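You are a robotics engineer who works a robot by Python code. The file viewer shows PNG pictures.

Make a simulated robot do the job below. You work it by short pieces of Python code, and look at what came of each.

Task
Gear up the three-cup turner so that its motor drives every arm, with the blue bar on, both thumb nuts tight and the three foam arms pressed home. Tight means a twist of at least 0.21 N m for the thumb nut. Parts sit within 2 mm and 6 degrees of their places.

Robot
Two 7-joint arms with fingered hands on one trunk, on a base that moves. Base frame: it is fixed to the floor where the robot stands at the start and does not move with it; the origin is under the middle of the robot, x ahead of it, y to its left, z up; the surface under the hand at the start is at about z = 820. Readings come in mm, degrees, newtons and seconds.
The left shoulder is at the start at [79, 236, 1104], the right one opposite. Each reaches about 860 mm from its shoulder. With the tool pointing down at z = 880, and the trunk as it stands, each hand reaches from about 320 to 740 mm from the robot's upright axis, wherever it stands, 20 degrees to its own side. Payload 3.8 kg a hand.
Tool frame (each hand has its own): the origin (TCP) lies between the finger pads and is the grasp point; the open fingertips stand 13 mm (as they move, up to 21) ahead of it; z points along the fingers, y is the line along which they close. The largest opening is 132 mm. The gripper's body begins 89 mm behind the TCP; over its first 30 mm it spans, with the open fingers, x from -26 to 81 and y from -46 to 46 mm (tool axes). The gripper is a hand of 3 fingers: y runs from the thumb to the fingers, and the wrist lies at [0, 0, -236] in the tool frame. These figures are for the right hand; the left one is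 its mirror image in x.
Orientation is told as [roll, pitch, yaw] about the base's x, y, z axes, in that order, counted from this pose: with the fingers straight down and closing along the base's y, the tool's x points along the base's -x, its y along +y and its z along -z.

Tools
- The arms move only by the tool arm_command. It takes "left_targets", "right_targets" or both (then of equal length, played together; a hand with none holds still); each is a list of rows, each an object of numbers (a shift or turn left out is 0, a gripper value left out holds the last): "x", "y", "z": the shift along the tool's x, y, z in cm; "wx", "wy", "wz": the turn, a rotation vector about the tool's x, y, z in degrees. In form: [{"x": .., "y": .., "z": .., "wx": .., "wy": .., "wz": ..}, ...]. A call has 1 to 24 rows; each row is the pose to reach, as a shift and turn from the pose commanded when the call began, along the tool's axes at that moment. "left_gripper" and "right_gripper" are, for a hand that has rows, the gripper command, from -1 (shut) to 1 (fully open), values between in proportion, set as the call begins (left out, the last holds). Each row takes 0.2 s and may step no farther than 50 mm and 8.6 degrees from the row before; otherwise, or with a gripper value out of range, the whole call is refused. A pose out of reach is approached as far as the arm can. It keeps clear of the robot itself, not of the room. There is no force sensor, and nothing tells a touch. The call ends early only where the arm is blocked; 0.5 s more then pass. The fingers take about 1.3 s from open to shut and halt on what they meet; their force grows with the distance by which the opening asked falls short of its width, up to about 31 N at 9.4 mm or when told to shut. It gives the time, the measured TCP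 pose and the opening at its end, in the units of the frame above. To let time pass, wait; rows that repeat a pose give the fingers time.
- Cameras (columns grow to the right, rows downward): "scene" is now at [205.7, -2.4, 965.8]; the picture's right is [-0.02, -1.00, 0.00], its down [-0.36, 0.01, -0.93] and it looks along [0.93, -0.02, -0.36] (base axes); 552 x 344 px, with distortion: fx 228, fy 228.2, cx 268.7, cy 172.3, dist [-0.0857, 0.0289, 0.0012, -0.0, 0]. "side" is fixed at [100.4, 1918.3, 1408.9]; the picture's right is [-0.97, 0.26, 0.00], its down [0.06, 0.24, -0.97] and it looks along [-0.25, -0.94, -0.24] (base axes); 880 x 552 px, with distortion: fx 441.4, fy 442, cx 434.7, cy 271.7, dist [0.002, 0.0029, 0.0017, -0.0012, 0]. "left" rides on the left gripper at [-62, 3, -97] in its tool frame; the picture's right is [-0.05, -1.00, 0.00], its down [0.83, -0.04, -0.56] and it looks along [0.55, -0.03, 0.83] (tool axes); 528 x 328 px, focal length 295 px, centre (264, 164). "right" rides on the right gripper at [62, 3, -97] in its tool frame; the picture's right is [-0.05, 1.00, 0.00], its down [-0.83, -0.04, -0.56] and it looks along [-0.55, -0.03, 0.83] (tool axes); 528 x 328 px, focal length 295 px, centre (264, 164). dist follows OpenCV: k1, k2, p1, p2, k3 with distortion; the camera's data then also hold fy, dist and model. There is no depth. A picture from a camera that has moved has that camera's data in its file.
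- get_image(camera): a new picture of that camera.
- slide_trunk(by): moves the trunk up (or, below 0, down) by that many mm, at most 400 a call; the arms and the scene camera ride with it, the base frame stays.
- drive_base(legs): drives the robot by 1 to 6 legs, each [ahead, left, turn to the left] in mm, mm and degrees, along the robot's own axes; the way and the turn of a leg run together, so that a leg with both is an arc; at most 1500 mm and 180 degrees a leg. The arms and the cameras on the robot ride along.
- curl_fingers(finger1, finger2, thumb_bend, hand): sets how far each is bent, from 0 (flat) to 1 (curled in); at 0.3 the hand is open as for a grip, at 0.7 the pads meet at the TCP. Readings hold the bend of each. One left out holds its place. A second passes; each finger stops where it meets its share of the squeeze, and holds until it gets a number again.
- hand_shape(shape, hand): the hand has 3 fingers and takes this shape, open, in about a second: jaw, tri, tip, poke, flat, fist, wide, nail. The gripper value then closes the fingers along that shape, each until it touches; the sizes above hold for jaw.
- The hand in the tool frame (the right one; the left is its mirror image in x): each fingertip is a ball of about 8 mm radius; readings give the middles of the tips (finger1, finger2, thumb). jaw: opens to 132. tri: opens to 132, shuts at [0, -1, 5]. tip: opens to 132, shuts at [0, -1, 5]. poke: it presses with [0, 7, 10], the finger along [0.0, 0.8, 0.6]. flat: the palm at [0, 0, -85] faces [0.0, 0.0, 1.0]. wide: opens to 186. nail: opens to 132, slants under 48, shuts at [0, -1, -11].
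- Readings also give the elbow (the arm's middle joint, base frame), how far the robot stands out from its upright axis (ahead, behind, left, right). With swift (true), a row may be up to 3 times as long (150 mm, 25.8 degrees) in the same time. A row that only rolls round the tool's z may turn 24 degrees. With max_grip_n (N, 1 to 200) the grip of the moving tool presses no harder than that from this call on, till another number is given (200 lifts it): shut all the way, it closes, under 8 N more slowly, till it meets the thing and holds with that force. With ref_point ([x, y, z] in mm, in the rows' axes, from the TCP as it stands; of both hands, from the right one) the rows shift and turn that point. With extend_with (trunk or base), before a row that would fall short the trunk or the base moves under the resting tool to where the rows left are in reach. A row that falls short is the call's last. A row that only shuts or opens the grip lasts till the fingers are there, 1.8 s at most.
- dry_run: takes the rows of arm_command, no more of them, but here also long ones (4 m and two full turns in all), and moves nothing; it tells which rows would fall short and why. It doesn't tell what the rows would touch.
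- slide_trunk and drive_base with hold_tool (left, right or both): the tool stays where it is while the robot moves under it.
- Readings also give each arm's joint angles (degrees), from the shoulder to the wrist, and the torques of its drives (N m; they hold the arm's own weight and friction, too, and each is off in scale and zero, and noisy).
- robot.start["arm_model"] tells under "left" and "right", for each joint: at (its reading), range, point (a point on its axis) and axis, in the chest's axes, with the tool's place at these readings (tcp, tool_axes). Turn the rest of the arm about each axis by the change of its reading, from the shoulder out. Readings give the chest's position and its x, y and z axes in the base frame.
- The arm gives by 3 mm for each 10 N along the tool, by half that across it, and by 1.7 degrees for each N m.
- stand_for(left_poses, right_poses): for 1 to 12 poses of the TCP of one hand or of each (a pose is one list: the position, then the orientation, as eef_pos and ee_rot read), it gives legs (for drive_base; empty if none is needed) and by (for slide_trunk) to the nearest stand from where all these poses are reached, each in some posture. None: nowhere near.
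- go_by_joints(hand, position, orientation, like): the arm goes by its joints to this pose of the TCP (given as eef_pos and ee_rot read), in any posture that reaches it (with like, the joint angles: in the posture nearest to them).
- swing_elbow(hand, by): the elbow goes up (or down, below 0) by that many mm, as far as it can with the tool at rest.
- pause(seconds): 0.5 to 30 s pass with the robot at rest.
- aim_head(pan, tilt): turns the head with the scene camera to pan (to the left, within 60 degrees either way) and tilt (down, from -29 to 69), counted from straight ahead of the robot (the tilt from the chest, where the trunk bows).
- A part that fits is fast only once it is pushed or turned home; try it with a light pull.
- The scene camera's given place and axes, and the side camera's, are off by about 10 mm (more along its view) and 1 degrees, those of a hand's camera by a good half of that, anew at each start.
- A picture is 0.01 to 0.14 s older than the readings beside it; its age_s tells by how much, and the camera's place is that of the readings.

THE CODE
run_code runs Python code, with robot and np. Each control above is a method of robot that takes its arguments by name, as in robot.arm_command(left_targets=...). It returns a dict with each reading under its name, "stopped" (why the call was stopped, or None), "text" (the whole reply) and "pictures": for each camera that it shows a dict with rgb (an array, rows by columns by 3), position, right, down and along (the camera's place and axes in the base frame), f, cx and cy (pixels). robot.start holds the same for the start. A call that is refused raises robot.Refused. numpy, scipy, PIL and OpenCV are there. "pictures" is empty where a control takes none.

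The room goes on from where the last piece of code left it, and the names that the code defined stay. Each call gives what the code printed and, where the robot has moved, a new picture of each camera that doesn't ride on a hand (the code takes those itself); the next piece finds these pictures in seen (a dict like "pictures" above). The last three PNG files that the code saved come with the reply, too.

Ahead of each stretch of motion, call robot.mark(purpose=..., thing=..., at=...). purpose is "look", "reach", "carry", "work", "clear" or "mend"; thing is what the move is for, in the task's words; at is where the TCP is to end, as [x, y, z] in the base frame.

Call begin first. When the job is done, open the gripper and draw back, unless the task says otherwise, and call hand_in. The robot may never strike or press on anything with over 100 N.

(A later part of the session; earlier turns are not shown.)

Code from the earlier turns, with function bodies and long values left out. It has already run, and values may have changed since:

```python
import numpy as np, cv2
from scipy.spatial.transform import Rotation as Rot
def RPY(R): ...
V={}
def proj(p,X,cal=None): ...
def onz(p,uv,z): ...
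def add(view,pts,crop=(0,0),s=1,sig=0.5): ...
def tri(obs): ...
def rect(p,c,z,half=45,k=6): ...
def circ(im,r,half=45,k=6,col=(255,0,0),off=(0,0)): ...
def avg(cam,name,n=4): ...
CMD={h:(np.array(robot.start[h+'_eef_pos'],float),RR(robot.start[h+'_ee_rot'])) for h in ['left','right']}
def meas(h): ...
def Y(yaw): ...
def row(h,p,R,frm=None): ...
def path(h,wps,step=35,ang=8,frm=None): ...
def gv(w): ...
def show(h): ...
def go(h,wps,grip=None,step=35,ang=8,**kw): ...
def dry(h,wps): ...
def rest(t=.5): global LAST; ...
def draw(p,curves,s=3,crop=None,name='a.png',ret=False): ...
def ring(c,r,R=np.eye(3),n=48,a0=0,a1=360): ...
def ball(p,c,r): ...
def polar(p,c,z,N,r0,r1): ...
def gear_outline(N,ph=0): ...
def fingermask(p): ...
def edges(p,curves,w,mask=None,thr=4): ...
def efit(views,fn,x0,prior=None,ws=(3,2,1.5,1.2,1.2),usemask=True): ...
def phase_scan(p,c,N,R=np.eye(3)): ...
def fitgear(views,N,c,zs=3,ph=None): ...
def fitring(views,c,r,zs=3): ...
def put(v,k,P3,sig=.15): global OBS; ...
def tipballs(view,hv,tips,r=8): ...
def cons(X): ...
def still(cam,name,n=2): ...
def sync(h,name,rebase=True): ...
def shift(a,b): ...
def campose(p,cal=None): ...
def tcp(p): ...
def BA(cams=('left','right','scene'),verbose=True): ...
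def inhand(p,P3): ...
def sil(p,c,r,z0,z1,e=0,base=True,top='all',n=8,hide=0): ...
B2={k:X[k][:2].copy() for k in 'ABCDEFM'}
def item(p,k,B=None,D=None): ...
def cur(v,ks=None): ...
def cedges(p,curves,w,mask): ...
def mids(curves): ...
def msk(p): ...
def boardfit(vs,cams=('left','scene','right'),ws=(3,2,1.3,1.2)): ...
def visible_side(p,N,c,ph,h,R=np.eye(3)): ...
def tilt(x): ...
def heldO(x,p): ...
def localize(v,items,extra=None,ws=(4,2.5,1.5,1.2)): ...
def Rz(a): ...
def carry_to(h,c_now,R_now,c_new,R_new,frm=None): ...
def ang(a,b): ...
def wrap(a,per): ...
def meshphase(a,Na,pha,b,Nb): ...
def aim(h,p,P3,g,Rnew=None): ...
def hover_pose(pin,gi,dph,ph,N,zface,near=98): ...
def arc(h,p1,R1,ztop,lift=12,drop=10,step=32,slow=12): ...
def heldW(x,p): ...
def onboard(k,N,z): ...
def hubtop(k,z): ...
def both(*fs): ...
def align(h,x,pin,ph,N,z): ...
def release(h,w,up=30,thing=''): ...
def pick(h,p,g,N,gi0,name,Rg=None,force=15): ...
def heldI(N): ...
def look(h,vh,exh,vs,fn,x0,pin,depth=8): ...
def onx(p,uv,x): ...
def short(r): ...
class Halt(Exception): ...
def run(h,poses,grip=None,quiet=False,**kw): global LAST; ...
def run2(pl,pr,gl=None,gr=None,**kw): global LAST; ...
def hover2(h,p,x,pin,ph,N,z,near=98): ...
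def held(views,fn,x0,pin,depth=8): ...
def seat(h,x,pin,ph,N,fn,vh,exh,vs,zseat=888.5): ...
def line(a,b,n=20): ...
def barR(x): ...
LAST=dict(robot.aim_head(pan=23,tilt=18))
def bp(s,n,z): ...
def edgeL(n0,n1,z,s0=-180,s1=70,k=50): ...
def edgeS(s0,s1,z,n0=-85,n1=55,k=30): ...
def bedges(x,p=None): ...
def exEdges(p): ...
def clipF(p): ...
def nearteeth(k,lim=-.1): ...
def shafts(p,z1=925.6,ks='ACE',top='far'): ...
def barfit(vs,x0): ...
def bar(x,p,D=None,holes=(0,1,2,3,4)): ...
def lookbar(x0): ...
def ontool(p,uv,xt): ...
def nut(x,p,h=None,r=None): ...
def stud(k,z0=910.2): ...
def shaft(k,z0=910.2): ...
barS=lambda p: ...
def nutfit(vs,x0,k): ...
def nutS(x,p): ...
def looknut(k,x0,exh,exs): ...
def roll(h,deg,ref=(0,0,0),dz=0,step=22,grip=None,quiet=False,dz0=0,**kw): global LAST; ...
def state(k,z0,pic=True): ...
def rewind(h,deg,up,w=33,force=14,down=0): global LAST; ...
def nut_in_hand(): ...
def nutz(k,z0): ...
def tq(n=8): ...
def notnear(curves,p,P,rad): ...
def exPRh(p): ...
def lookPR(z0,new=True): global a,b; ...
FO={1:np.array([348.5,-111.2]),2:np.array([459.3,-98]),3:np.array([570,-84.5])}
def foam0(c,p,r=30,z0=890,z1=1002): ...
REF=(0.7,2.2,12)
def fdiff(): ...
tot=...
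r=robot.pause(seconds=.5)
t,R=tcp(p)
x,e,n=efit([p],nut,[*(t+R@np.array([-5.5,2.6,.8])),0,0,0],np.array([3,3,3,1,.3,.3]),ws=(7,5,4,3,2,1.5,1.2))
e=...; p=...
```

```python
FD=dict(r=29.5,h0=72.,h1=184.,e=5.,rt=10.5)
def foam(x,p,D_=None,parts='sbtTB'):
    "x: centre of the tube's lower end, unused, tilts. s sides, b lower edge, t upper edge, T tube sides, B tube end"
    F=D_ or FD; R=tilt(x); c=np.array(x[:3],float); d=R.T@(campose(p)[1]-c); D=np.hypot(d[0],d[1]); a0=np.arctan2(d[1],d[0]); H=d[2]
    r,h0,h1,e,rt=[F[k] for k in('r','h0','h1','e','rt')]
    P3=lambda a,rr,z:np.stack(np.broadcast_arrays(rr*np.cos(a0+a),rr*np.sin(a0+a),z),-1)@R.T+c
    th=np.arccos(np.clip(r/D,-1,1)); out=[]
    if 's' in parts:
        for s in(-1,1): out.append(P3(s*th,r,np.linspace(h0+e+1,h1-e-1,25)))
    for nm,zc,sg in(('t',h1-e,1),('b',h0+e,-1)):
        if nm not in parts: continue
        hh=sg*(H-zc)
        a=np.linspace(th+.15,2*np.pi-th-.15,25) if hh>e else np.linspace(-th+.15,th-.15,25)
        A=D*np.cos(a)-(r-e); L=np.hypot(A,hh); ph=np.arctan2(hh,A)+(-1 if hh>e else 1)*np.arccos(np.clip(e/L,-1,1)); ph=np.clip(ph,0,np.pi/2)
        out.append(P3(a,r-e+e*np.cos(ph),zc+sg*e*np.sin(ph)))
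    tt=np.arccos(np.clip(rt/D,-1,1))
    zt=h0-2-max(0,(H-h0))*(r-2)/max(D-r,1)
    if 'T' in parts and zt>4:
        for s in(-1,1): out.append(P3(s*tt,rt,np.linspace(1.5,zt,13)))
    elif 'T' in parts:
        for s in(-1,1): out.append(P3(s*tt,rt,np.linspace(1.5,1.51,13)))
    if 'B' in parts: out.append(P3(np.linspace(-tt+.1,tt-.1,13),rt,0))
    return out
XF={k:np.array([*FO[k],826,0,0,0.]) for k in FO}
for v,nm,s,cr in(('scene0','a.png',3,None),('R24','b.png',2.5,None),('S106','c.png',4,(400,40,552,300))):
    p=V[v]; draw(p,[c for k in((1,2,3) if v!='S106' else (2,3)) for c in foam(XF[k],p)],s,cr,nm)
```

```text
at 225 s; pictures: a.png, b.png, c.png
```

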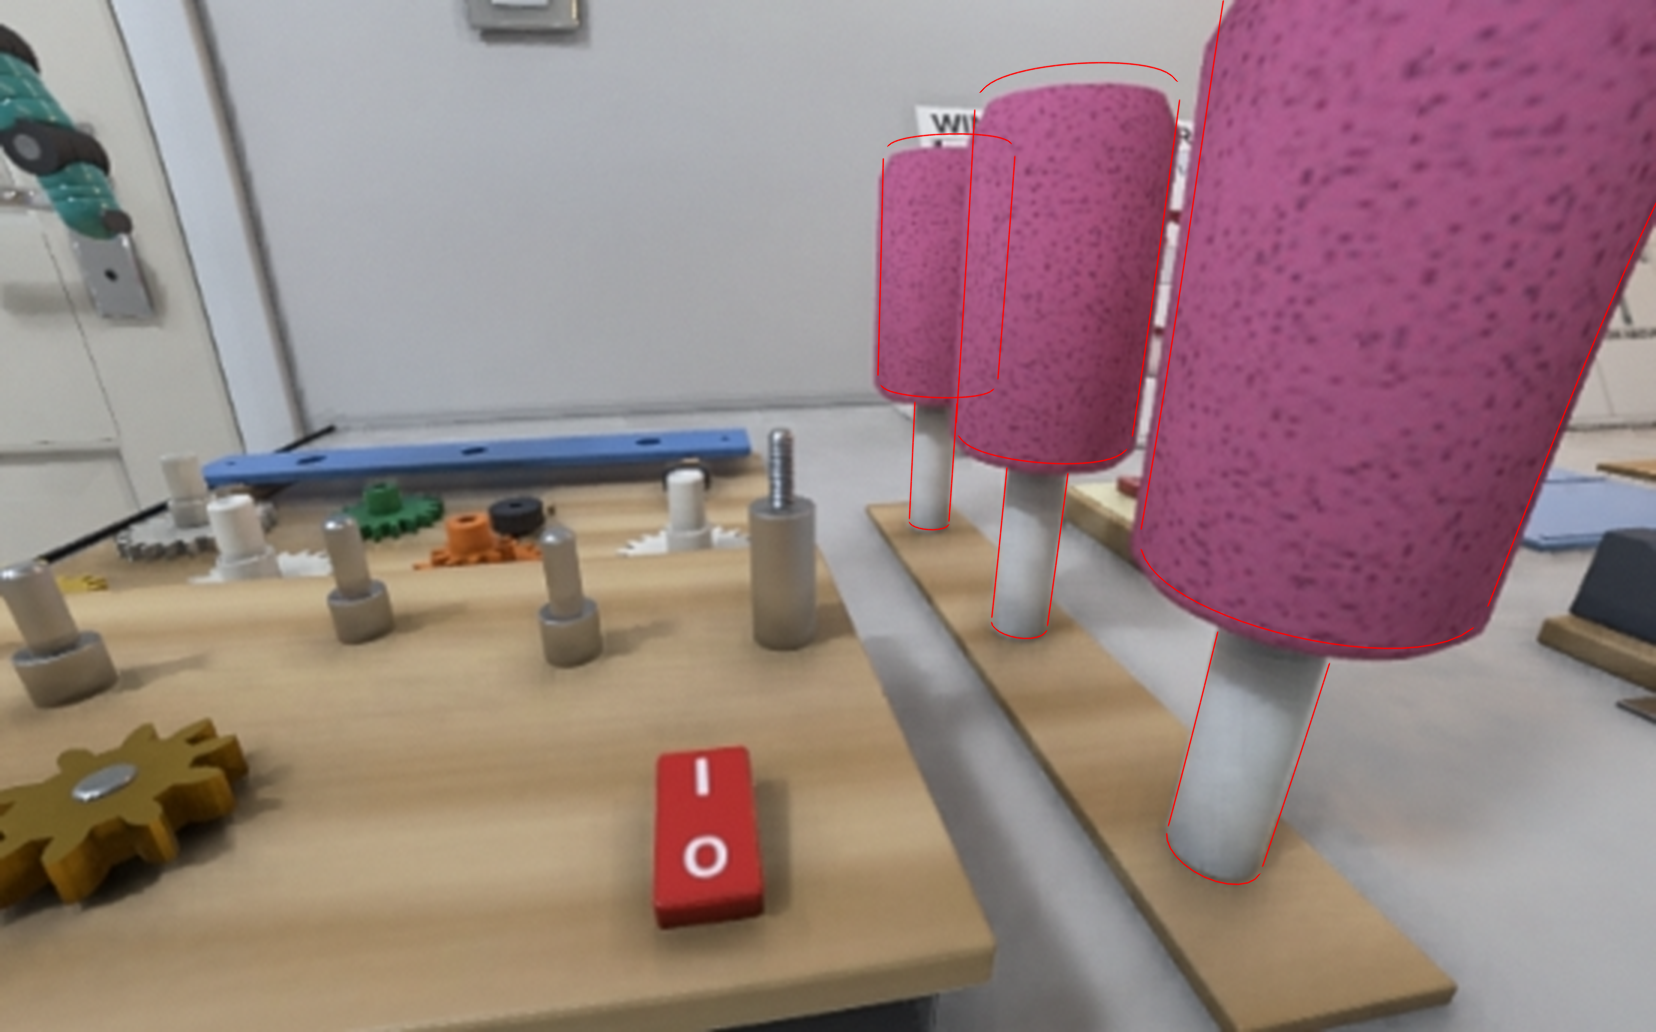

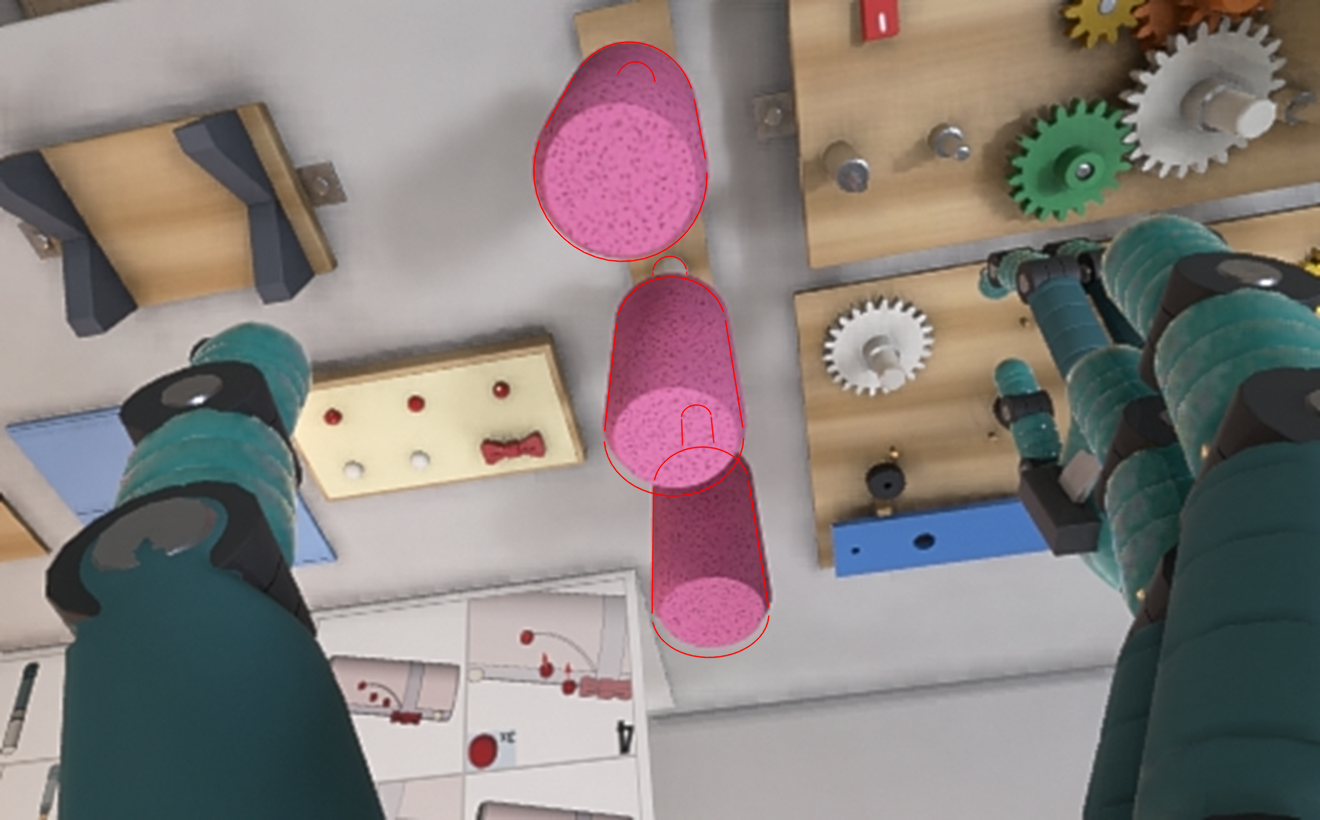

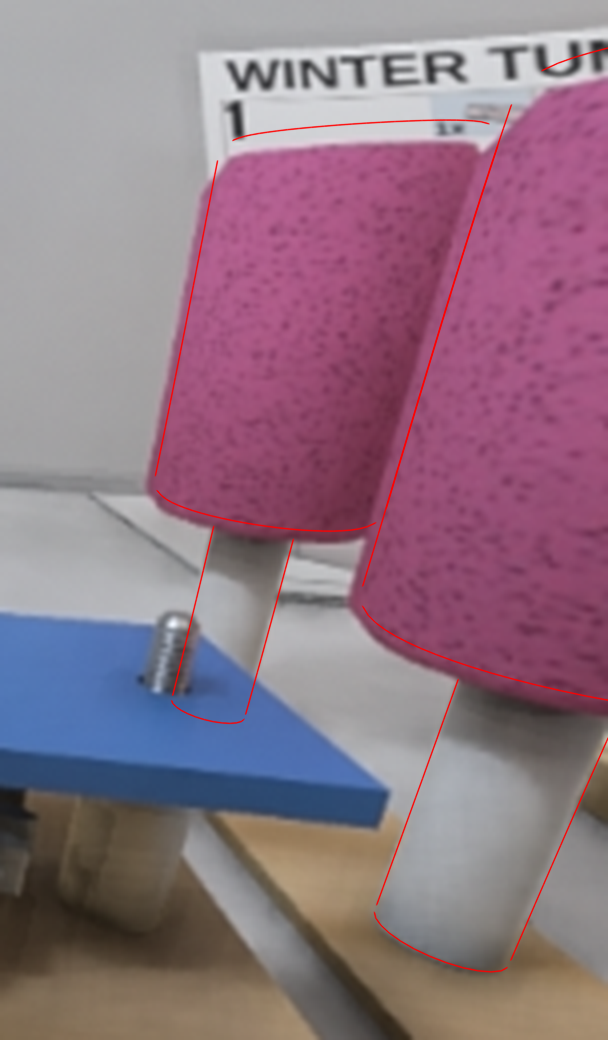

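```python
FD=dict(r=30.,h0=69.,rb=27.,eb=6.,h1=177.,rp=26.5,et=10.,rt=10.5)
def foam(x,p,D_=None,parts='sbtTB'):
    "x: centre of the tube's lower end, unused, tilts. s sides, b lower edge, t upper ring, T tube sides, B tube end"
    F=D_ or FD; R=tilt(x); c=np.array(x[:3],float); d=R.T@(campose(p)[1]-c); D=np.hypot(d[0],d[1]); a0=np.arctan2(d[1],d[0]); H=d[2]
    r,h0,h1,rt=[F[k] for k in('r','h0','h1','rt')]
    P3=lambda a,rr,z:np.stack(np.broadcast_arrays(rr*np.cos(a0+a),rr*np.sin(a0+a),z),-1)@R.T+c
    th=np.arccos(np.clip(r/D,-1,1)); out=[]
    if 's' in parts:
        for s in(-1,1): out.append(P3(s*th,r,np.linspace(h0+F['eb']+1,h1-F['et']-1,25)))
    if 't' in parts:
        out.append(P3(np.linspace(-np.pi,np.pi,49) if H>h1+8 else np.linspace(-th+.25,th-.25,49),F['rp'],h1))
    if 'b' in parts:
        steep=(H-h0)/max(D-r,1)>F['eb']/(r-F['rb'])
        out.append(P3(np.linspace(-th+.1,th-.1,25),r,h0+F['eb']) if steep else P3(np.linspace(-th+.5,th-.5,25),F['rb'],h0))
    tt=np.arccos(np.clip(rt/D,-1,1))
    zt=h0-2-max(0,(H-h0))*(r-2)/max(D-r,1)
    if 'T' in parts:
        for s in(-1,1): out.append(P3(s*tt,rt,np.linspace(1.5,max(zt,1.51),13)))
    if 'B' in parts: out.append(P3(np.linspace(-tt+.1,tt-.1,13),rt,0))
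    return out
KE=list(FD)
def exPRh2(p):
    t,R=tcp(p)
    return notnear(barS(p),p,t+R@np.array([-3,2,5]),48)+shaft('A')(p)+nut([*B2['PR'],924.8,0,0,0],p)
for v in('Nd','Ne'): localize(v,[],exPRh2,ws=(7,5,4,2.5,1.5,1.2))
USE={'scene0':{1:'sbTB',2:'sbtTB',3:'TB'},'S106':{2:'sbTB',3:'sbtT'},'H107':{1:'bTB',3:'bTB'},'Nd':{1:'bTB'},'Ne':{2:'TB'},'R24':{1:'st',2:'st',3:'st'},'right0':{1:'st',2:'st',3:'t'}}
for v in USE: V[v]['name']=v
def allf(x,p):
    F=dict(zip(KE,x[13:])); o=[]
    for k,parts in USE[p['name']].items():
        y=x[(k-1)*4:k*4]; o+=foam([y[0],y[1],x[12],0,y[2],y[3]],p,F,parts)
    return o
x0=np.r_[np.concatenate([[*FO[k],0,0] for k in(1,2,3)]),826,[FD[k] for k in KE]]
pr=np.r_[[3,3,1,1]*3,1,[3]*8]
x,e,n=efit([V[v] for v in USE],allf,x0,pr,ws=(4,3,2,1.5,1.2)); print(x[:12].reshape(3,4),x[12],dict(zip(KE,x[13:].round(2))),e,n)
for v,nm,s,cr in(('scene0','a.png',4,(270,0,552,320)),('right0','b.png',2.5,None),('Nd','c.png',2.5,None)):
    draw(V[v],allf(x,V[v]),s,cr,nm)
xall=x
```

```text
Nd d [ 0.58 -0.01 -0.53 -0.02 -0.01  0.01] res 0.17 64
Ne d [-1.21  0.92  1.23  0.02  0.02  0.12] res 0.27 88
[[ 349.93 -111.78    0.      0.05]
 [ 459.41  -97.54    0.06   -0.06]
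 [ 567.73  -83.53   -0.02    0.29]] 825.8602888259963 {'r': np.float64(31.09), 'h0': np.float64(69.62), 'rb': np.float64(27.57), 'eb': np.float64(5.95), 'h1': np.float64(178.77), 'rp': np.float64(26.24), 'et': np.float64(10.07), 'rt': np.float64(10.24)} 0.24341199106537836 1171
at 225 s; pictures: a.png, b.png, c.png
```

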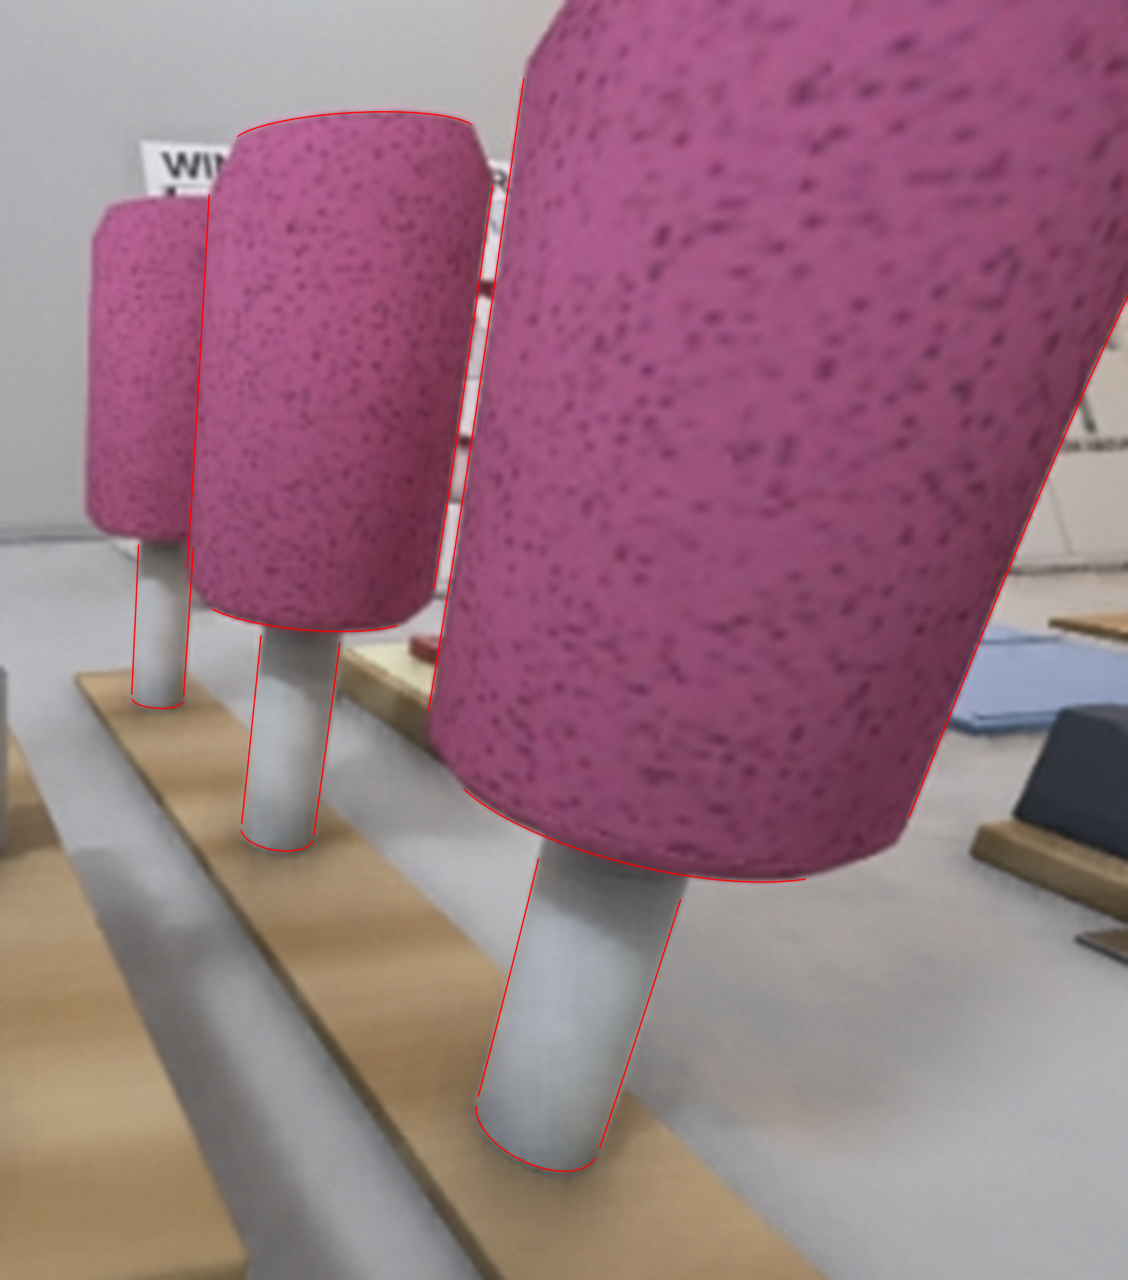

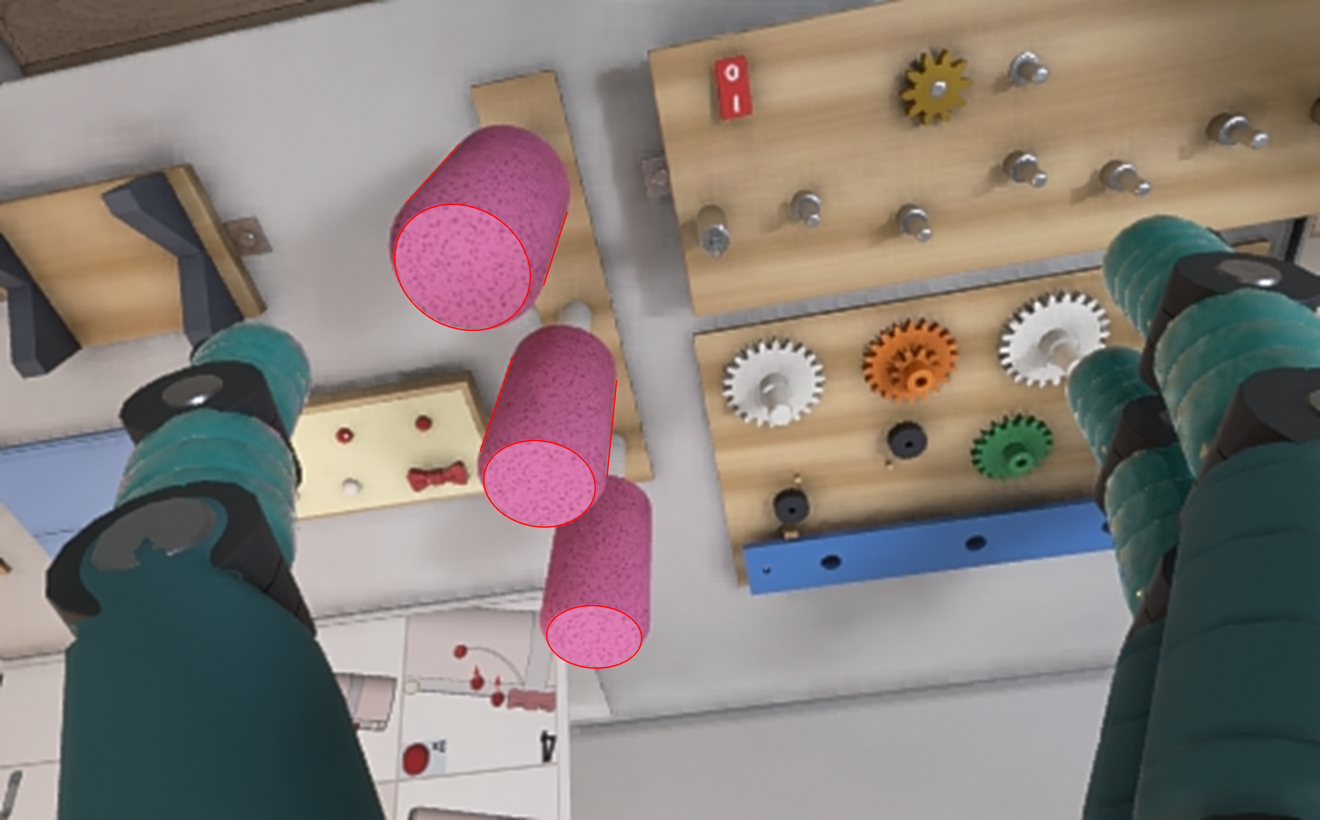

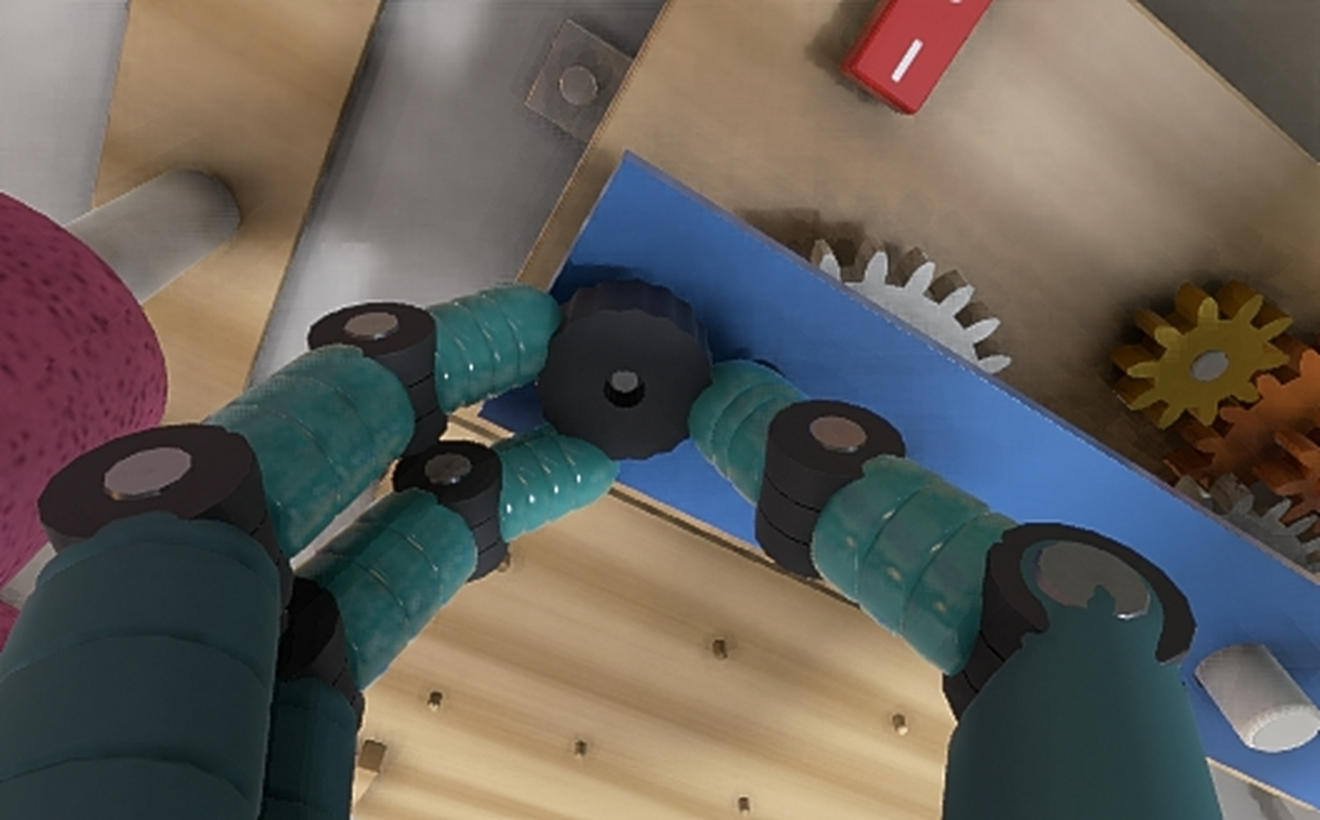

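```python
FD=dict(zip(KE,[float(v) for v in xall[13:]]))
for k in(1,2,3): FO[k]=xall[(k-1)*4:(k-1)*4+2].copy()
print(RPY(CMD['right'][1]),CMD['right'][0])
for j in robot.start['arm_model']['right']['joints'] if 'joints' in robot.start['arm_model']['right'] else [robot.start['arm_model']['right']]: print(j)
for y0,y1 in((7,-83),(7,97),(-173,-83),(-38,-38),(52,52)):
    print('--- right',y0,y1)
    r=robot.dry_run(right_targets=[row('right',np.r_[FO[1],1040],Y(y0)),row('right',np.r_[FO[1],960],Y(y0)),row('right',np.r_[FO[1],1080],Y(y0)),row('right',np.r_[B2['A'],1080],Y(y1)),row('right',np.r_[B2['C'],1080],Y(y1)),row('right',np.r_[B2['E'],1080],Y(y1)),row('right',np.r_[B2['E'],1040],Y(y1))]); print(r['text'][:900])
```

```text
[  0.   0. -60.] [ 400. -200. 1120.]
{'at': [134.47, 43.24, -45.88, 105.91, -52.79, 115.16, -161.94], 'range': [[-66.0, 170.0], [-23.0, 147.0], [-147.0, 147.0], [2.0, 144.0], [-164.0, 164.0], [-115.0, 115.0], [-172.0, 172.0]], 'point': [[20.0, -173.9, 0.0], [34.6, -232.7, 33.1], [96.6, -255.3, 103.8], [233.5, -283.5, 283.5], [208.8, -201.5, 334.5], [122.1, -27.3, 390.3], [144.3, -27.3, 340.0]], 'axis': [[0.0, -0.9553, 0.2955], [0.7006, -0.2109, -0.6817], [0.6411, -0.2336, 0.7311], [-0.7211, -0.5095, 0.4696], [-0.4284, 0.8605, 0.2757], [-0.8697, -0.3099, -0.3841], [0.4039, 0.0001, -0.9148]], 'slides': [False, False, False, False, False, False, False], 'tcp': [217.6, -27.3, 174.1], 'tool_axes': [[-0.9148, 0.0001, -0.4039], [0.0001, 1.0, 0.0001], [0.4039, 0.0001, -0.9148]]}
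--- right 7 -83
right hand would fall short: row 1, 2, 3, 4, 5, 6, 7 (row 1: joint 6, 7 at its end (1 is at the shoulder); short by 9.0 mm and 6.0 degrees; no clear posture reaches the last pose from here; it does with the base 71.0 mm ahead and 71.0 to the left and the trunk moved by -150.0; with extend_with the robot looks for a place from which the rows are in reach)
right fingertips at the last pose, as now bent (base frame): [[423.0, 280.0, 1036.0], [426.0, 256.0, 1035.0], [276.0, 251.0, 1036.0]]
--- right 7 97
right hand would fall short: row 1, 2, 3, 4, 5, 6, 7 (row 1: joint 6, 7 at its end (1 is at the shoulder); short by 9.0 mm and 6.0 degrees; no clear posture reaches the last pose from here; it does with the base 71.0 mm ahead and 71.0 to the left; with extend_with the robot looks for a place from which the rows are in reach)
right fingertips at the last pose, as now bent (base frame): [[279.0, 239.0, 1035.0], [276.0, 263.0, 1035.0], [425.0, 268.0, 1036.0]]
--- right -173 -83
right hand would fall short: row 4, 5, 6, 7 (row 4: the arm would meet the other arm; short by 117.0 mm and 67.0 degrees; no clear posture reaches the last pose from here; it does with the base 71.0 mm ahead and 71.0 to the left and the trunk moved by -150.0; with extend_with the robot looks for a place from which the rows are in reach)
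right fingertips at the last pose, as now bent (base frame): [[423.0, 280.0, 1036.0], [426.0, 256.0, 1035.0], [276.0, 251.0, 1036.0]]
--- right -38 -38
right hand would fall short: row 4, 5, 6, 7 (row 4: the arm would meet the other arm; short by 155.0 mm and 0.0 degrees; the last pose is in reach with the trunk moved by -100.0 mm; with extend_with the robot looks for a place from which the rows are in reach)
right fingertips at the last pose, as now bent (base frame): [[387.0, 325.0, 1036.0], [406.0, 310.0, 1036.0], [304.0, 201.0, 1036.0]]
--- right 52 52
right hand would fall short: row 1, 2, 3, 4, 5, 6, 7 (row 1: joint 6, 7 at its end (1 is at the shoulder); short by 72.0 mm and 63.0 degrees; the last pose is in reach with the trunk moved by -100.0 mm; with extend_with the robot looks for a place from which the rows are in reach)
right fingertips at the last pose, as now bent (base frame): [[285.0, 296.0, 1035.0], [300.0, 315.0, 1035.0], [409.0, 213.0, 1036.0]]
at 225 s; pictures: scene, side
```

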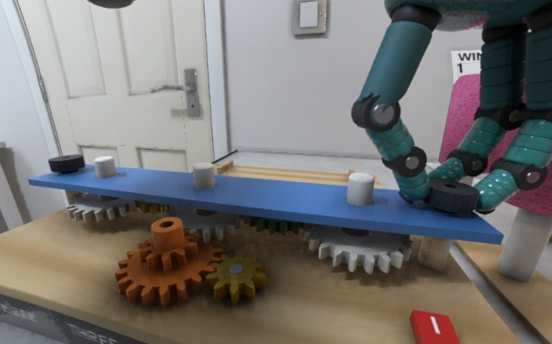

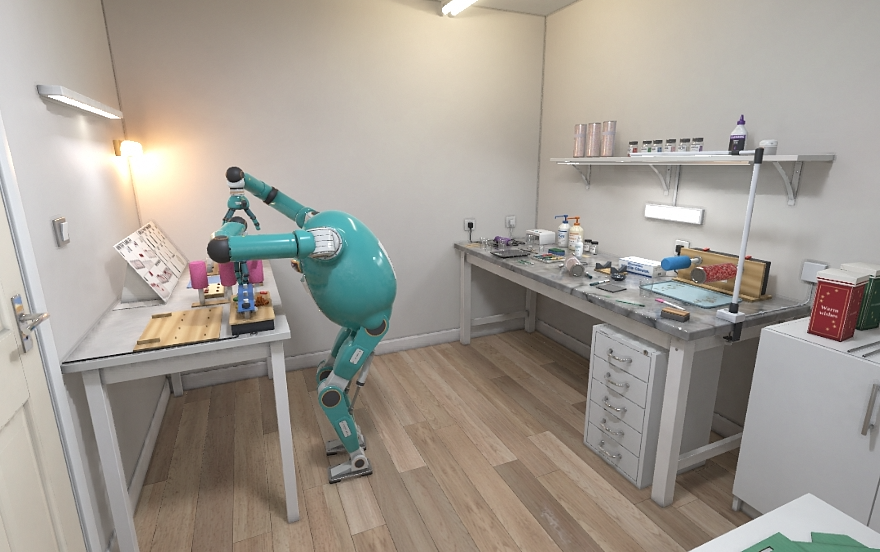

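```python
print(RPY(CMD['left'][1]),LAST['left_joint angles'])
PRK=(np.array([380,-360,1090.]),Y(-60))
def dry2(wl):
    r=robot.dry_run(left_targets=[row('left',*w) for w in wl],right_targets=[row('right',*PRK)]*len(wl)); print(r['text'].split('\n')[0][:600])
p0,Rc=CMD['left']
for y0,y1 in((-173,-83),(-128,-83),(7,97),(52,97)):
  for k,s in((1,'E'),(2,'C'),(3,'A'),(3,'E'),(1,'A')):
    print('---',y0,y1,k,s,end=' ')
    dry2([(p0+[0,0,100],Rc),(p0+[0,0,110],Y((y0-158)/2)),(np.r_[FO[k],1035],Y(y0)),(np.r_[FO[k],960],Y(y0)),(np.r_[FO[k],1020],Y(y0)),(np.r_[B2[s]+[60,-40],1085],Y(y1)),(np.r_[B2[s],1080],Y(y1)),(np.r_[B2[s],1040],Y(y1)),(np.r_[B2[s],1115],Y(y1))])
```

```text
[   0.    0. -158.] [107.8, 38.8, -64.5, 113.2, -86.8, 97.8, -149.2]
--- -173 -83 1 E every row is in reach
--- -173 -83 2 C left hand would fall short: row 3, 4, 5 (row 3: joint 6, 7 at its end (1 is at the shoulder); short by 36.0 mm and 2.0 degrees; another posture of the arm reaches the last pose; with extend_with the robot looks for a place from which the rows are in reach)
--- -173 -83 3 A left hand would fall short: row 3, 4, 5, 6 (row 3: joint 6, 7 at its end (1 is at the shoulder); short by 128.0 mm and 4.0 degrees; another posture of the arm reaches the last pose; with extend_with the robot looks for a place from which the rows are in reach)
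--- -173 -83 3 E left hand would fall short: row 3, 4, 5, 6 (row 3: joint 6, 7 at its end (1 is at the shoulder); short by 128.0 mm and 4.0 degrees; another posture of the arm reaches the last pose; with extend_with the robot looks for a place from which the rows are in reach)
--- -173 -83 1 A every row is in reach
--- -128 -83 1 E every row is in reach
--- -128 -83 2 C every row is in reach
--- -128 -83 3 A every row is in reach
--- -128 -83 3 E every row is in reach
--- -128 -83 1 A every row is in reach
--- 7 97 1 E left hand would fall short: row 6, 7, 8, 9 (row 6: joint 6, 7 at its end (1 is at the shoulder); short by 114.0 mm and 89.0 degrees; another posture of the arm reaches the last pose; with extend_with the robot looks for a place from which the rows are in reach)
--- 7 97 2 C left hand would fall short: row 6, 7, 8, 9 (row 6: joint 6, 7 at its end (1 is at the shoulder); short by 79.0 mm and 93.0 degrees; another posture of the arm reaches the last pose; with extend_with the robot looks for a place from which the rows are in reach)
--- 7 97 3 A left hand would fall short: row 6, 7, 8, 9 (row 6: joint 6, 7 at its end (1 is at the shoulder); short by 63.0 mm and 103.0 degrees; another posture of the arm reaches the last pose; with extend_with the robot looks for a place from which the rows are in reach)
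--- 7 97 3 E left hand would fall short: row 6, 7, 8, 9 (row 6: joint 6, 7 at its end (1 is at the shoulder); short by 135.0 mm and 105.0 degrees; another posture of the arm reaches the last pose; with extend_with the robot looks for a place from which the rows are in reach)
--- 7 97 1 A left hand would fall short: row 6, 7, 8, 9 (row 6: joint 6, 7 at its end (1 is at the shoulder); short by 51.0 mm and 86.0 degrees; another posture of the arm reaches the last pose; with extend_with the robot looks for a place from which the rows are in reach)
--- 52 97 1 E left hand would fall short: row 3, 4, 5, 6, 7, 8, 9 (row 3: joint 6, 7 at its end (1 is at the shoulder); short by 52.0 mm and 122.0 degrees; another posture of the arm reaches the last pose; with extend_with the robot looks for a place from which the rows are in reach)
--- 52 97 2 C left hand would fall short: row 3, 4, 5, 6, 7, 8, 9 (row 3: joint 6, 7 at its end (1 is at the shoulder); short by 63.0 mm and 134.0 degrees; another posture of the arm reaches the last pose; with extend_with the robot looks for a place from which the rows are in reach)
--- 52 97 3 A left hand would fall short: row 3, 4, 5, 6, 7, 8, 9 (row 3: joint 6, 7 at its end (1 is at the shoulder); short by 113.0 mm and 143.0 degrees; another posture of the arm reaches the last pose; with extend_with the robot looks for a place from which the rows are in reach)
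--- 52 97 3 E left hand would fall short: row 3, 4, 5, 6, 7, 8, 9 (row 3: joint 6, 7 at its end (1 is at the shoulder); short by 113.0 mm and 143.0 degrees; another posture of the arm reaches the last pose; with extend_with the robot looks for a place from which the rows are in reach)
--- 52 97 1 A left hand would fall short: row 3, 4, 5, 6, 7, 8, 9 (row 3: joint 6, 7 at its end (1 is at the shoulder); short by 52.0 mm and 122.0 degrees; another posture of the arm reaches the last pose; with extend_with the robot looks for a place from which the rows are in reach)
at 225 s; pictures: scene, side
```

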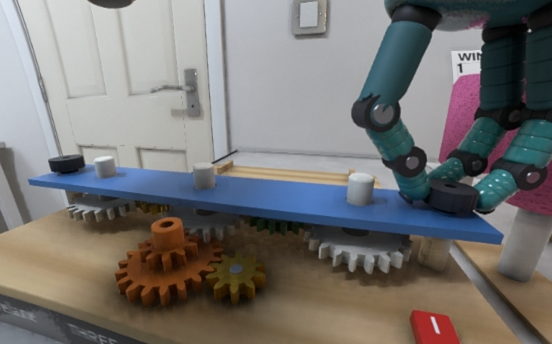

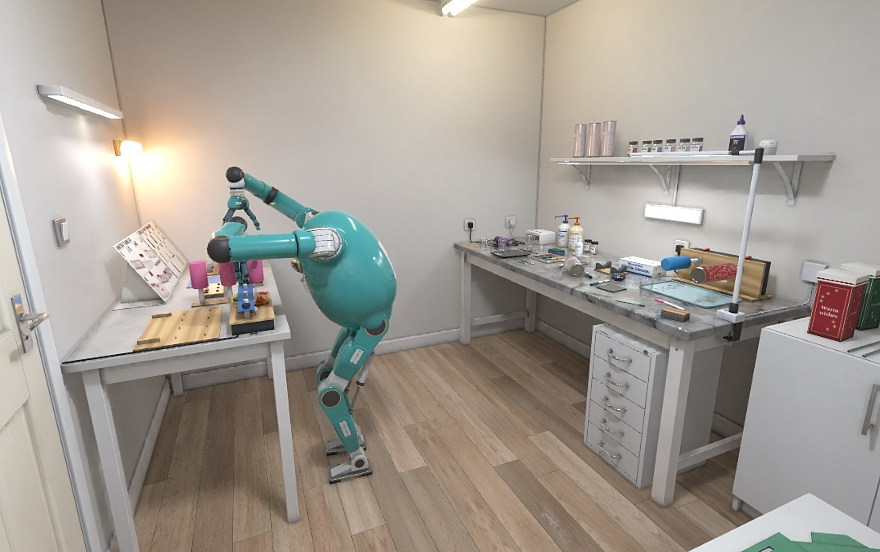

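```python
p0,Rc=CMD['left']
robot.mark(purpose='clear',thing='second thumb nut',at=(p0+[0,0,70]).tolist())
run('left',[CMD['left']],grip=gv(34),quiet=True); print('open',LAST['left_joint torques'])
pl=[(p0+[0,0,dz],Rc) for dz in(6,16,28,42,56,70)]
pr0,Rr=CMD['right']; prk=np.array([380,-360,1100.])
pr=[(pr0+(prk-pr0)*f,Rr) for f in(.1,.28,.5,.72,.9,1)]
run2(pl,pr,None,None)
RP=Y(-128)
robot.mark(purpose='reach',thing='foam arm',at=[*FO[1],960])
a0=CMD['left'][0]
go('left',[(a0+[0,0,22],Rc,22),(a0+[-3,-10,42],Y(-153),25),(np.r_[FO[1],1042]+[5,18,2],Y(-133),30),(np.r_[FO[1],1034],RP,30)],grip=gv(86))
p=still('left','HF1'); xf=np.array([*FO[1],825.9,0,0,0.])
draw(p,foam(xf,p,parts='stb'),2.5,name='a.png')
```

```text
open [13.38, 3.75, 8.42, 0.45, -0.12, 0.06, -0.03]
left t 228.2 pos [379.6, -6.1, 996.4] rot [0.1, -0.3, -157.9] cmd [381.39  -7.23 995.06] [   0.    0. -158.] w 34.6 stopped None
  tips [[-11.9, 25.3, 5.1], [11.8, 25.5, 4.8], [-0.2, -26.4, 4.0]] q [115.4, 39.7, -61.3, 110.2, -77.5, 100.7, -150.1] tau [13.78, 3.5, 8.45, -0.54, -0.06, 0.19, -0.07] chest [30.5, -0.1, 1109.2]
right t 228.2 pos [377.0, -359.7, 1099.8] rot [0.0, 0.4, -60.3] cmd [ 380. -360. 1100.] [  0.   0. -60.] w 132.2 stopped None
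  tips [[11.7, 73.3, 5.0], [-11.7, 74.4, 4.7], [0.4, -75.0, 4.2]] q [112.8, 103.3, -57.9, 112.9, -61.8, 109.8, -166.6] tau [8.11, 2.24, 4.23, -1.93, -0.01, 0.15, 0.04] chest [30.5, -0.1, 1109.2]
left t 229.8 pos [350.4, -110.2, 1036.1] rot [-0.2, -0.2, -128.1] cmd [ 349.93 -111.78 1034.  ] [   0.    0. -128.] w 83.9 stopped None
  tips [[-12.1, 50.0, 5.1], [12.2, 50.7, 6.0], [0.0, -51.7, 4.2]] q [131.2, 25.3, -68.0, 94.6, -70.3, 96.1, -117.5] tau [12.28, 5.58, 8.27, -0.36, -0.25, 0.0, -0.05] chest [31.4, -1.0, 1107.5]
at 230 s; pictures: scene, side, a.png
```

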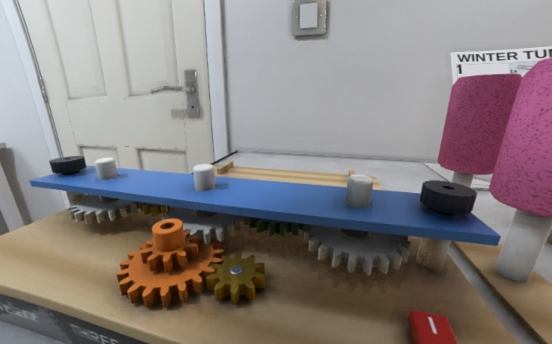

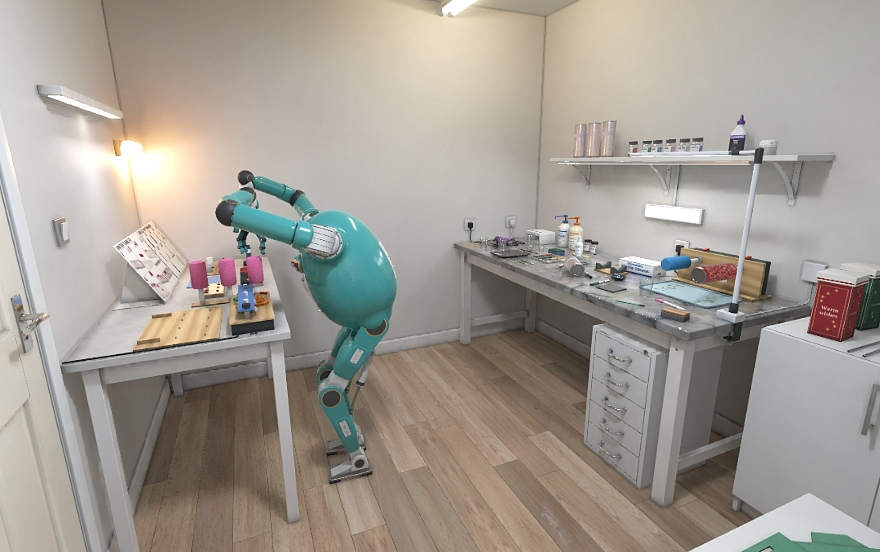

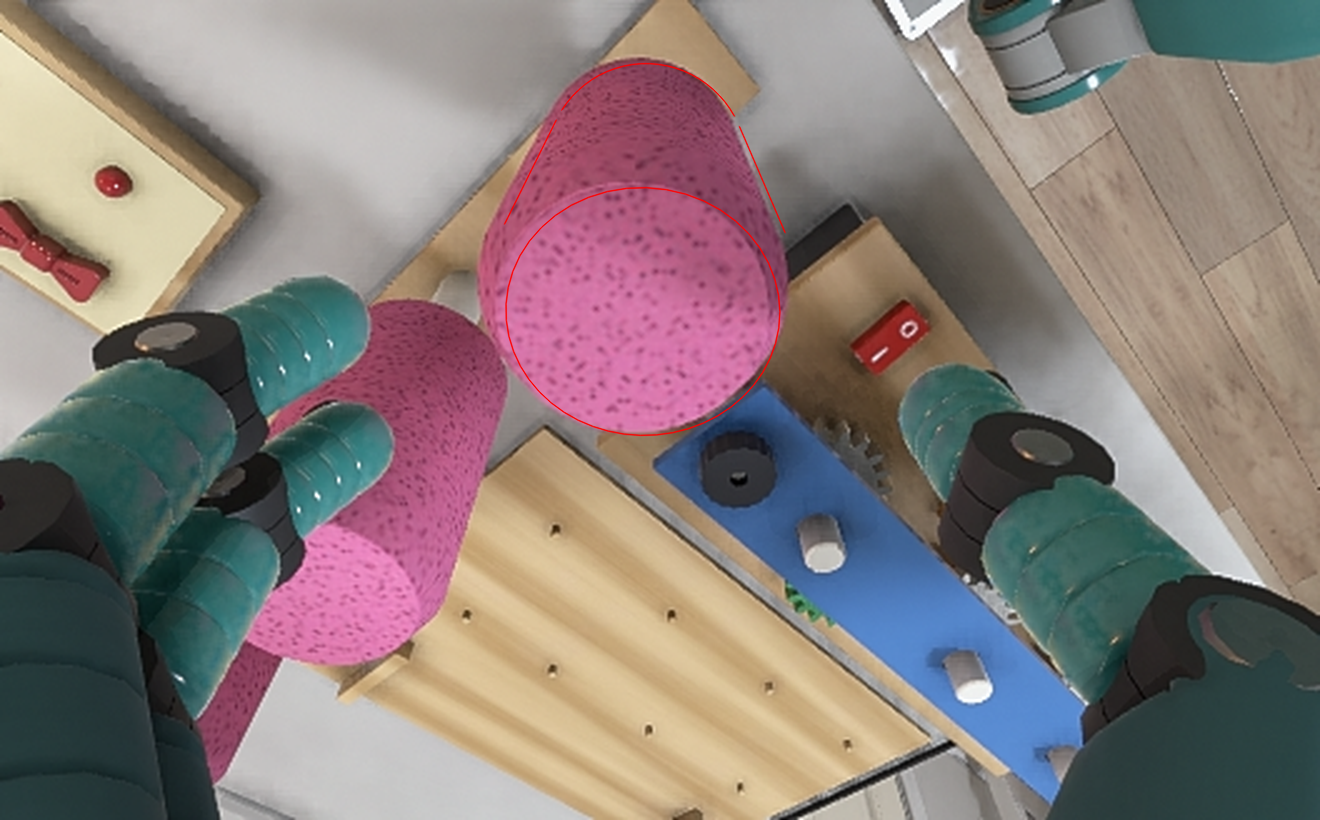

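```python
PF=np.array([3,3,2,1,.4,.4])
def topc(x): return x[:3]+tilt(x)[:,2]*FD['h1']
xf,e,n=efit([p],lambda x,p:foam(x,p,parts='stb'),xf,PF,ws=(5,4,3,2,1.5,1.2)); print(xf,e,n,'top',topc(xf),inhand(p,topc(xf)))
GF=np.array([.4,1.2,-45.])
pg,Rg=aim('left',p,topc(xf),GF); print(pg)
assert np.linalg.norm(pg[:2]-FO[1])<5
go('left',[(np.r_[pg[:2],1015],CMD['left'][1],20),(pg+[0,0,12],CMD['left'][1],22),(pg,CMD['left'][1],12)])
p=still('left','HF1b')
def foam_in_hand(p,g=GF,prior=np.array([3,3,3,1,2,2]),ws=(7,5,4,3,2,1.5,1.2),parts='stb'):
    t,R=tcp(p)
    def X(y):
        "y: top centre in the tool frame, tilts about the tool's x, y"
        u=R@Rot.from_rotvec(np.radians([y[4],y[5],0])).as_matrix()@np.array([0,0,-1.]); top=t+R@y[:3]
        ax=np.cross([0,0,1.],u); s=np.linalg.norm(ax); rv=np.degrees(ax/max(s,1e-9)*np.arcsin(s))
        return np.r_[top-u*FD['h1'],0,rv[:2]]
    y,e,n=efit([p],lambda y,p:foam(X(y),p,parts=parts),np.r_[g,0,0,0] if len(g)==3 else g,prior,ws=ws)
    x=X(y); print('foam in hand: top',y[:3],'tilt',y[4:],'tube end',inhand(p,x[:3]),round(e,2),n,'| world',x); return y,x
y,x=foam_in_hand(p)
draw(p,foam(x,p,parts='stb'),2.5,name='a.png')
```

```text
[ 350.74 -114.63  826.38   -0.     -0.27    0.1 ] 0.21699278647754894 123 top [ 351.06 -113.78 1005.15] [-1.44  2.35 31.59]
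[ 349.37 -113.94  957.41]
left t 231.1 pos [348.7, -111.7, 959.6] rot [-0.1, -0.3, -128.2] cmd [ 349.37 -113.94  957.41] [   0.    0. -128.] w 83.9 stopped None
  tips [[-12.1, 50.0, 5.1], [12.2, 50.7, 6.0], [0.0, -51.7, 4.2]] q [124.5, 23.6, -73.0, 99.6, -77.7, 90.0, -114.8] tau [13.16, 4.34, 8.59, 0.09, -0.17, 0.0, -0.03] chest [31.4, -0.9, 1107.6]
foam in hand: top [  1.49   2.88 -44.86] tilt [-0.29 -0.22] tube end [  0.82   3.8  133.91] 0.24 123 | world [ 350.34 -114.19  826.66    0.     -0.41    0.17]
at 231 s; pictures: scene, side, a.png
```

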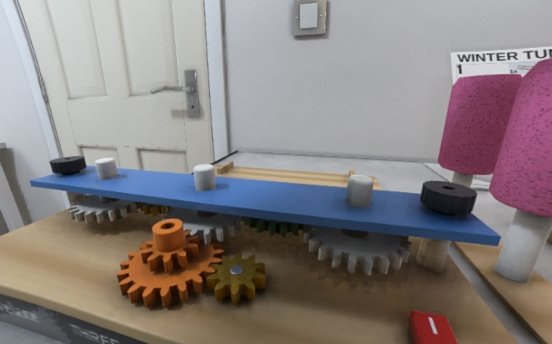

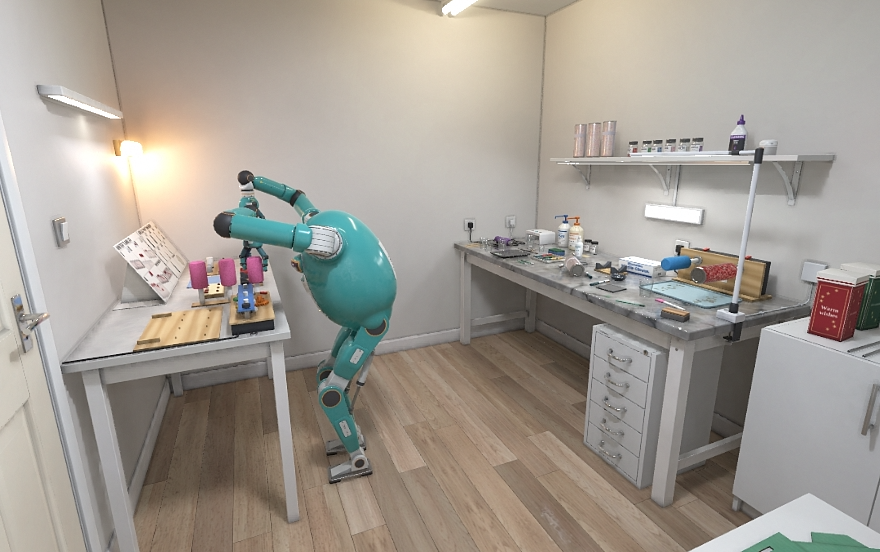

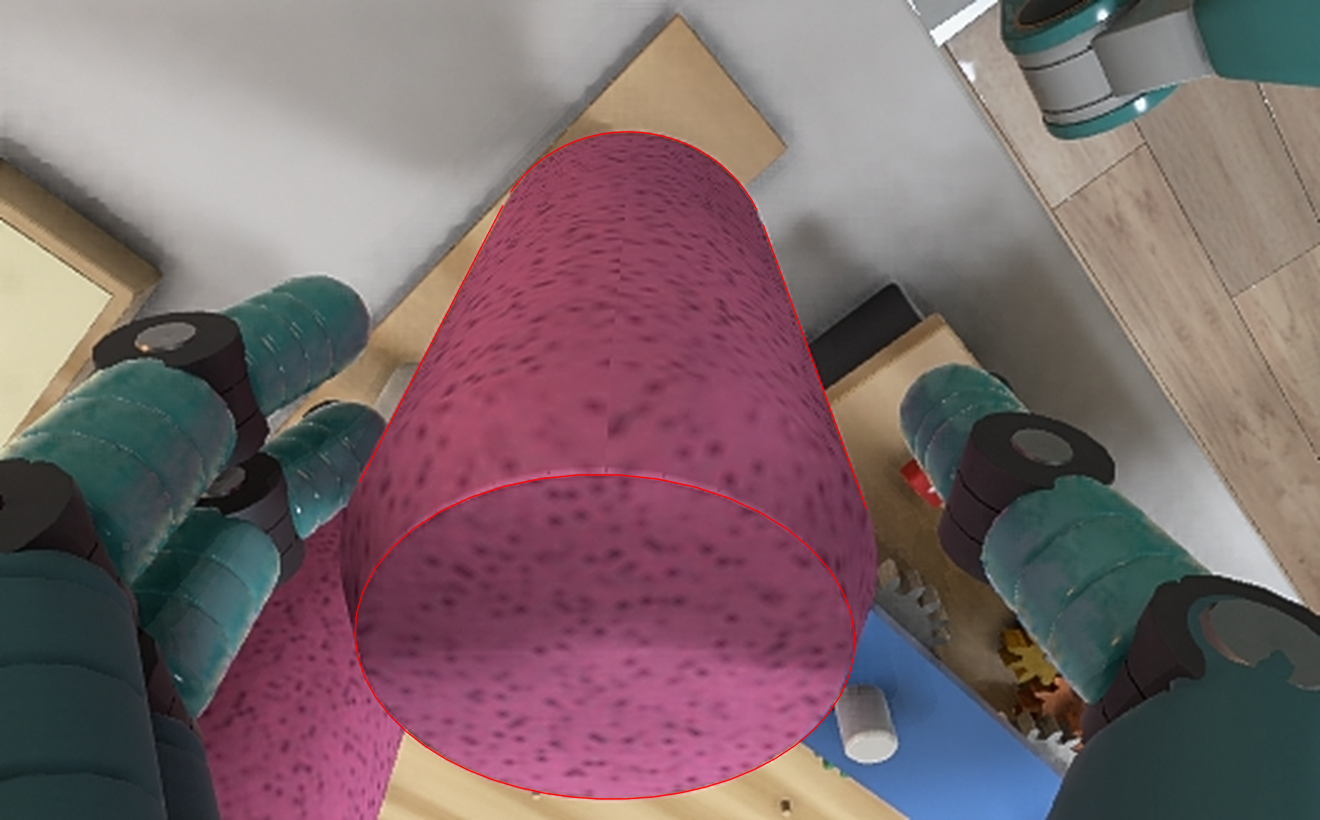

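```python
p0,Rc=CMD['left']
d=Rc@np.array([.8,1.5,0])
run('left',[(p0+d,Rc),(p0+d,Rc)],grip=-1,max_grip_n=25,quiet=True)
run('left',[CMD['left']],grip=-1)
p=still('left','HF1c'); y,x=foam_in_hand(p)
draw(p,foam(x,p,parts='stb'),2.5,name='a.png')
```

```text
left t 233.0 pos [350.9, -110.7, 960.5] rot [-0.1, -0.3, -128.2] cmd [ 351.05 -114.23  957.41] [   0.    0. -128.] w 54.1 stopped None
  tips [[-11.2, 33.7, 4.3], [11.8, 33.3, 4.2], [0.3, -36.1, 4.0]] q [124.4, 23.6, -73.0, 99.2, -77.7, 90.1, -115.2] tau [13.24, 4.17, 8.52, -0.08, -0.13, 0.03, -0.07] chest [31.3, -0.9, 1107.6]
foam in hand: top [  0.4   -0.33 -45.36] tilt [-0.75 -0.14] tube end [ -0.04   2.02 133.39] 0.32 119 | world [ 351.04 -112.71  826.51    0.     -0.65   -0.29]
at 233 s; pictures: scene, side, a.png
```

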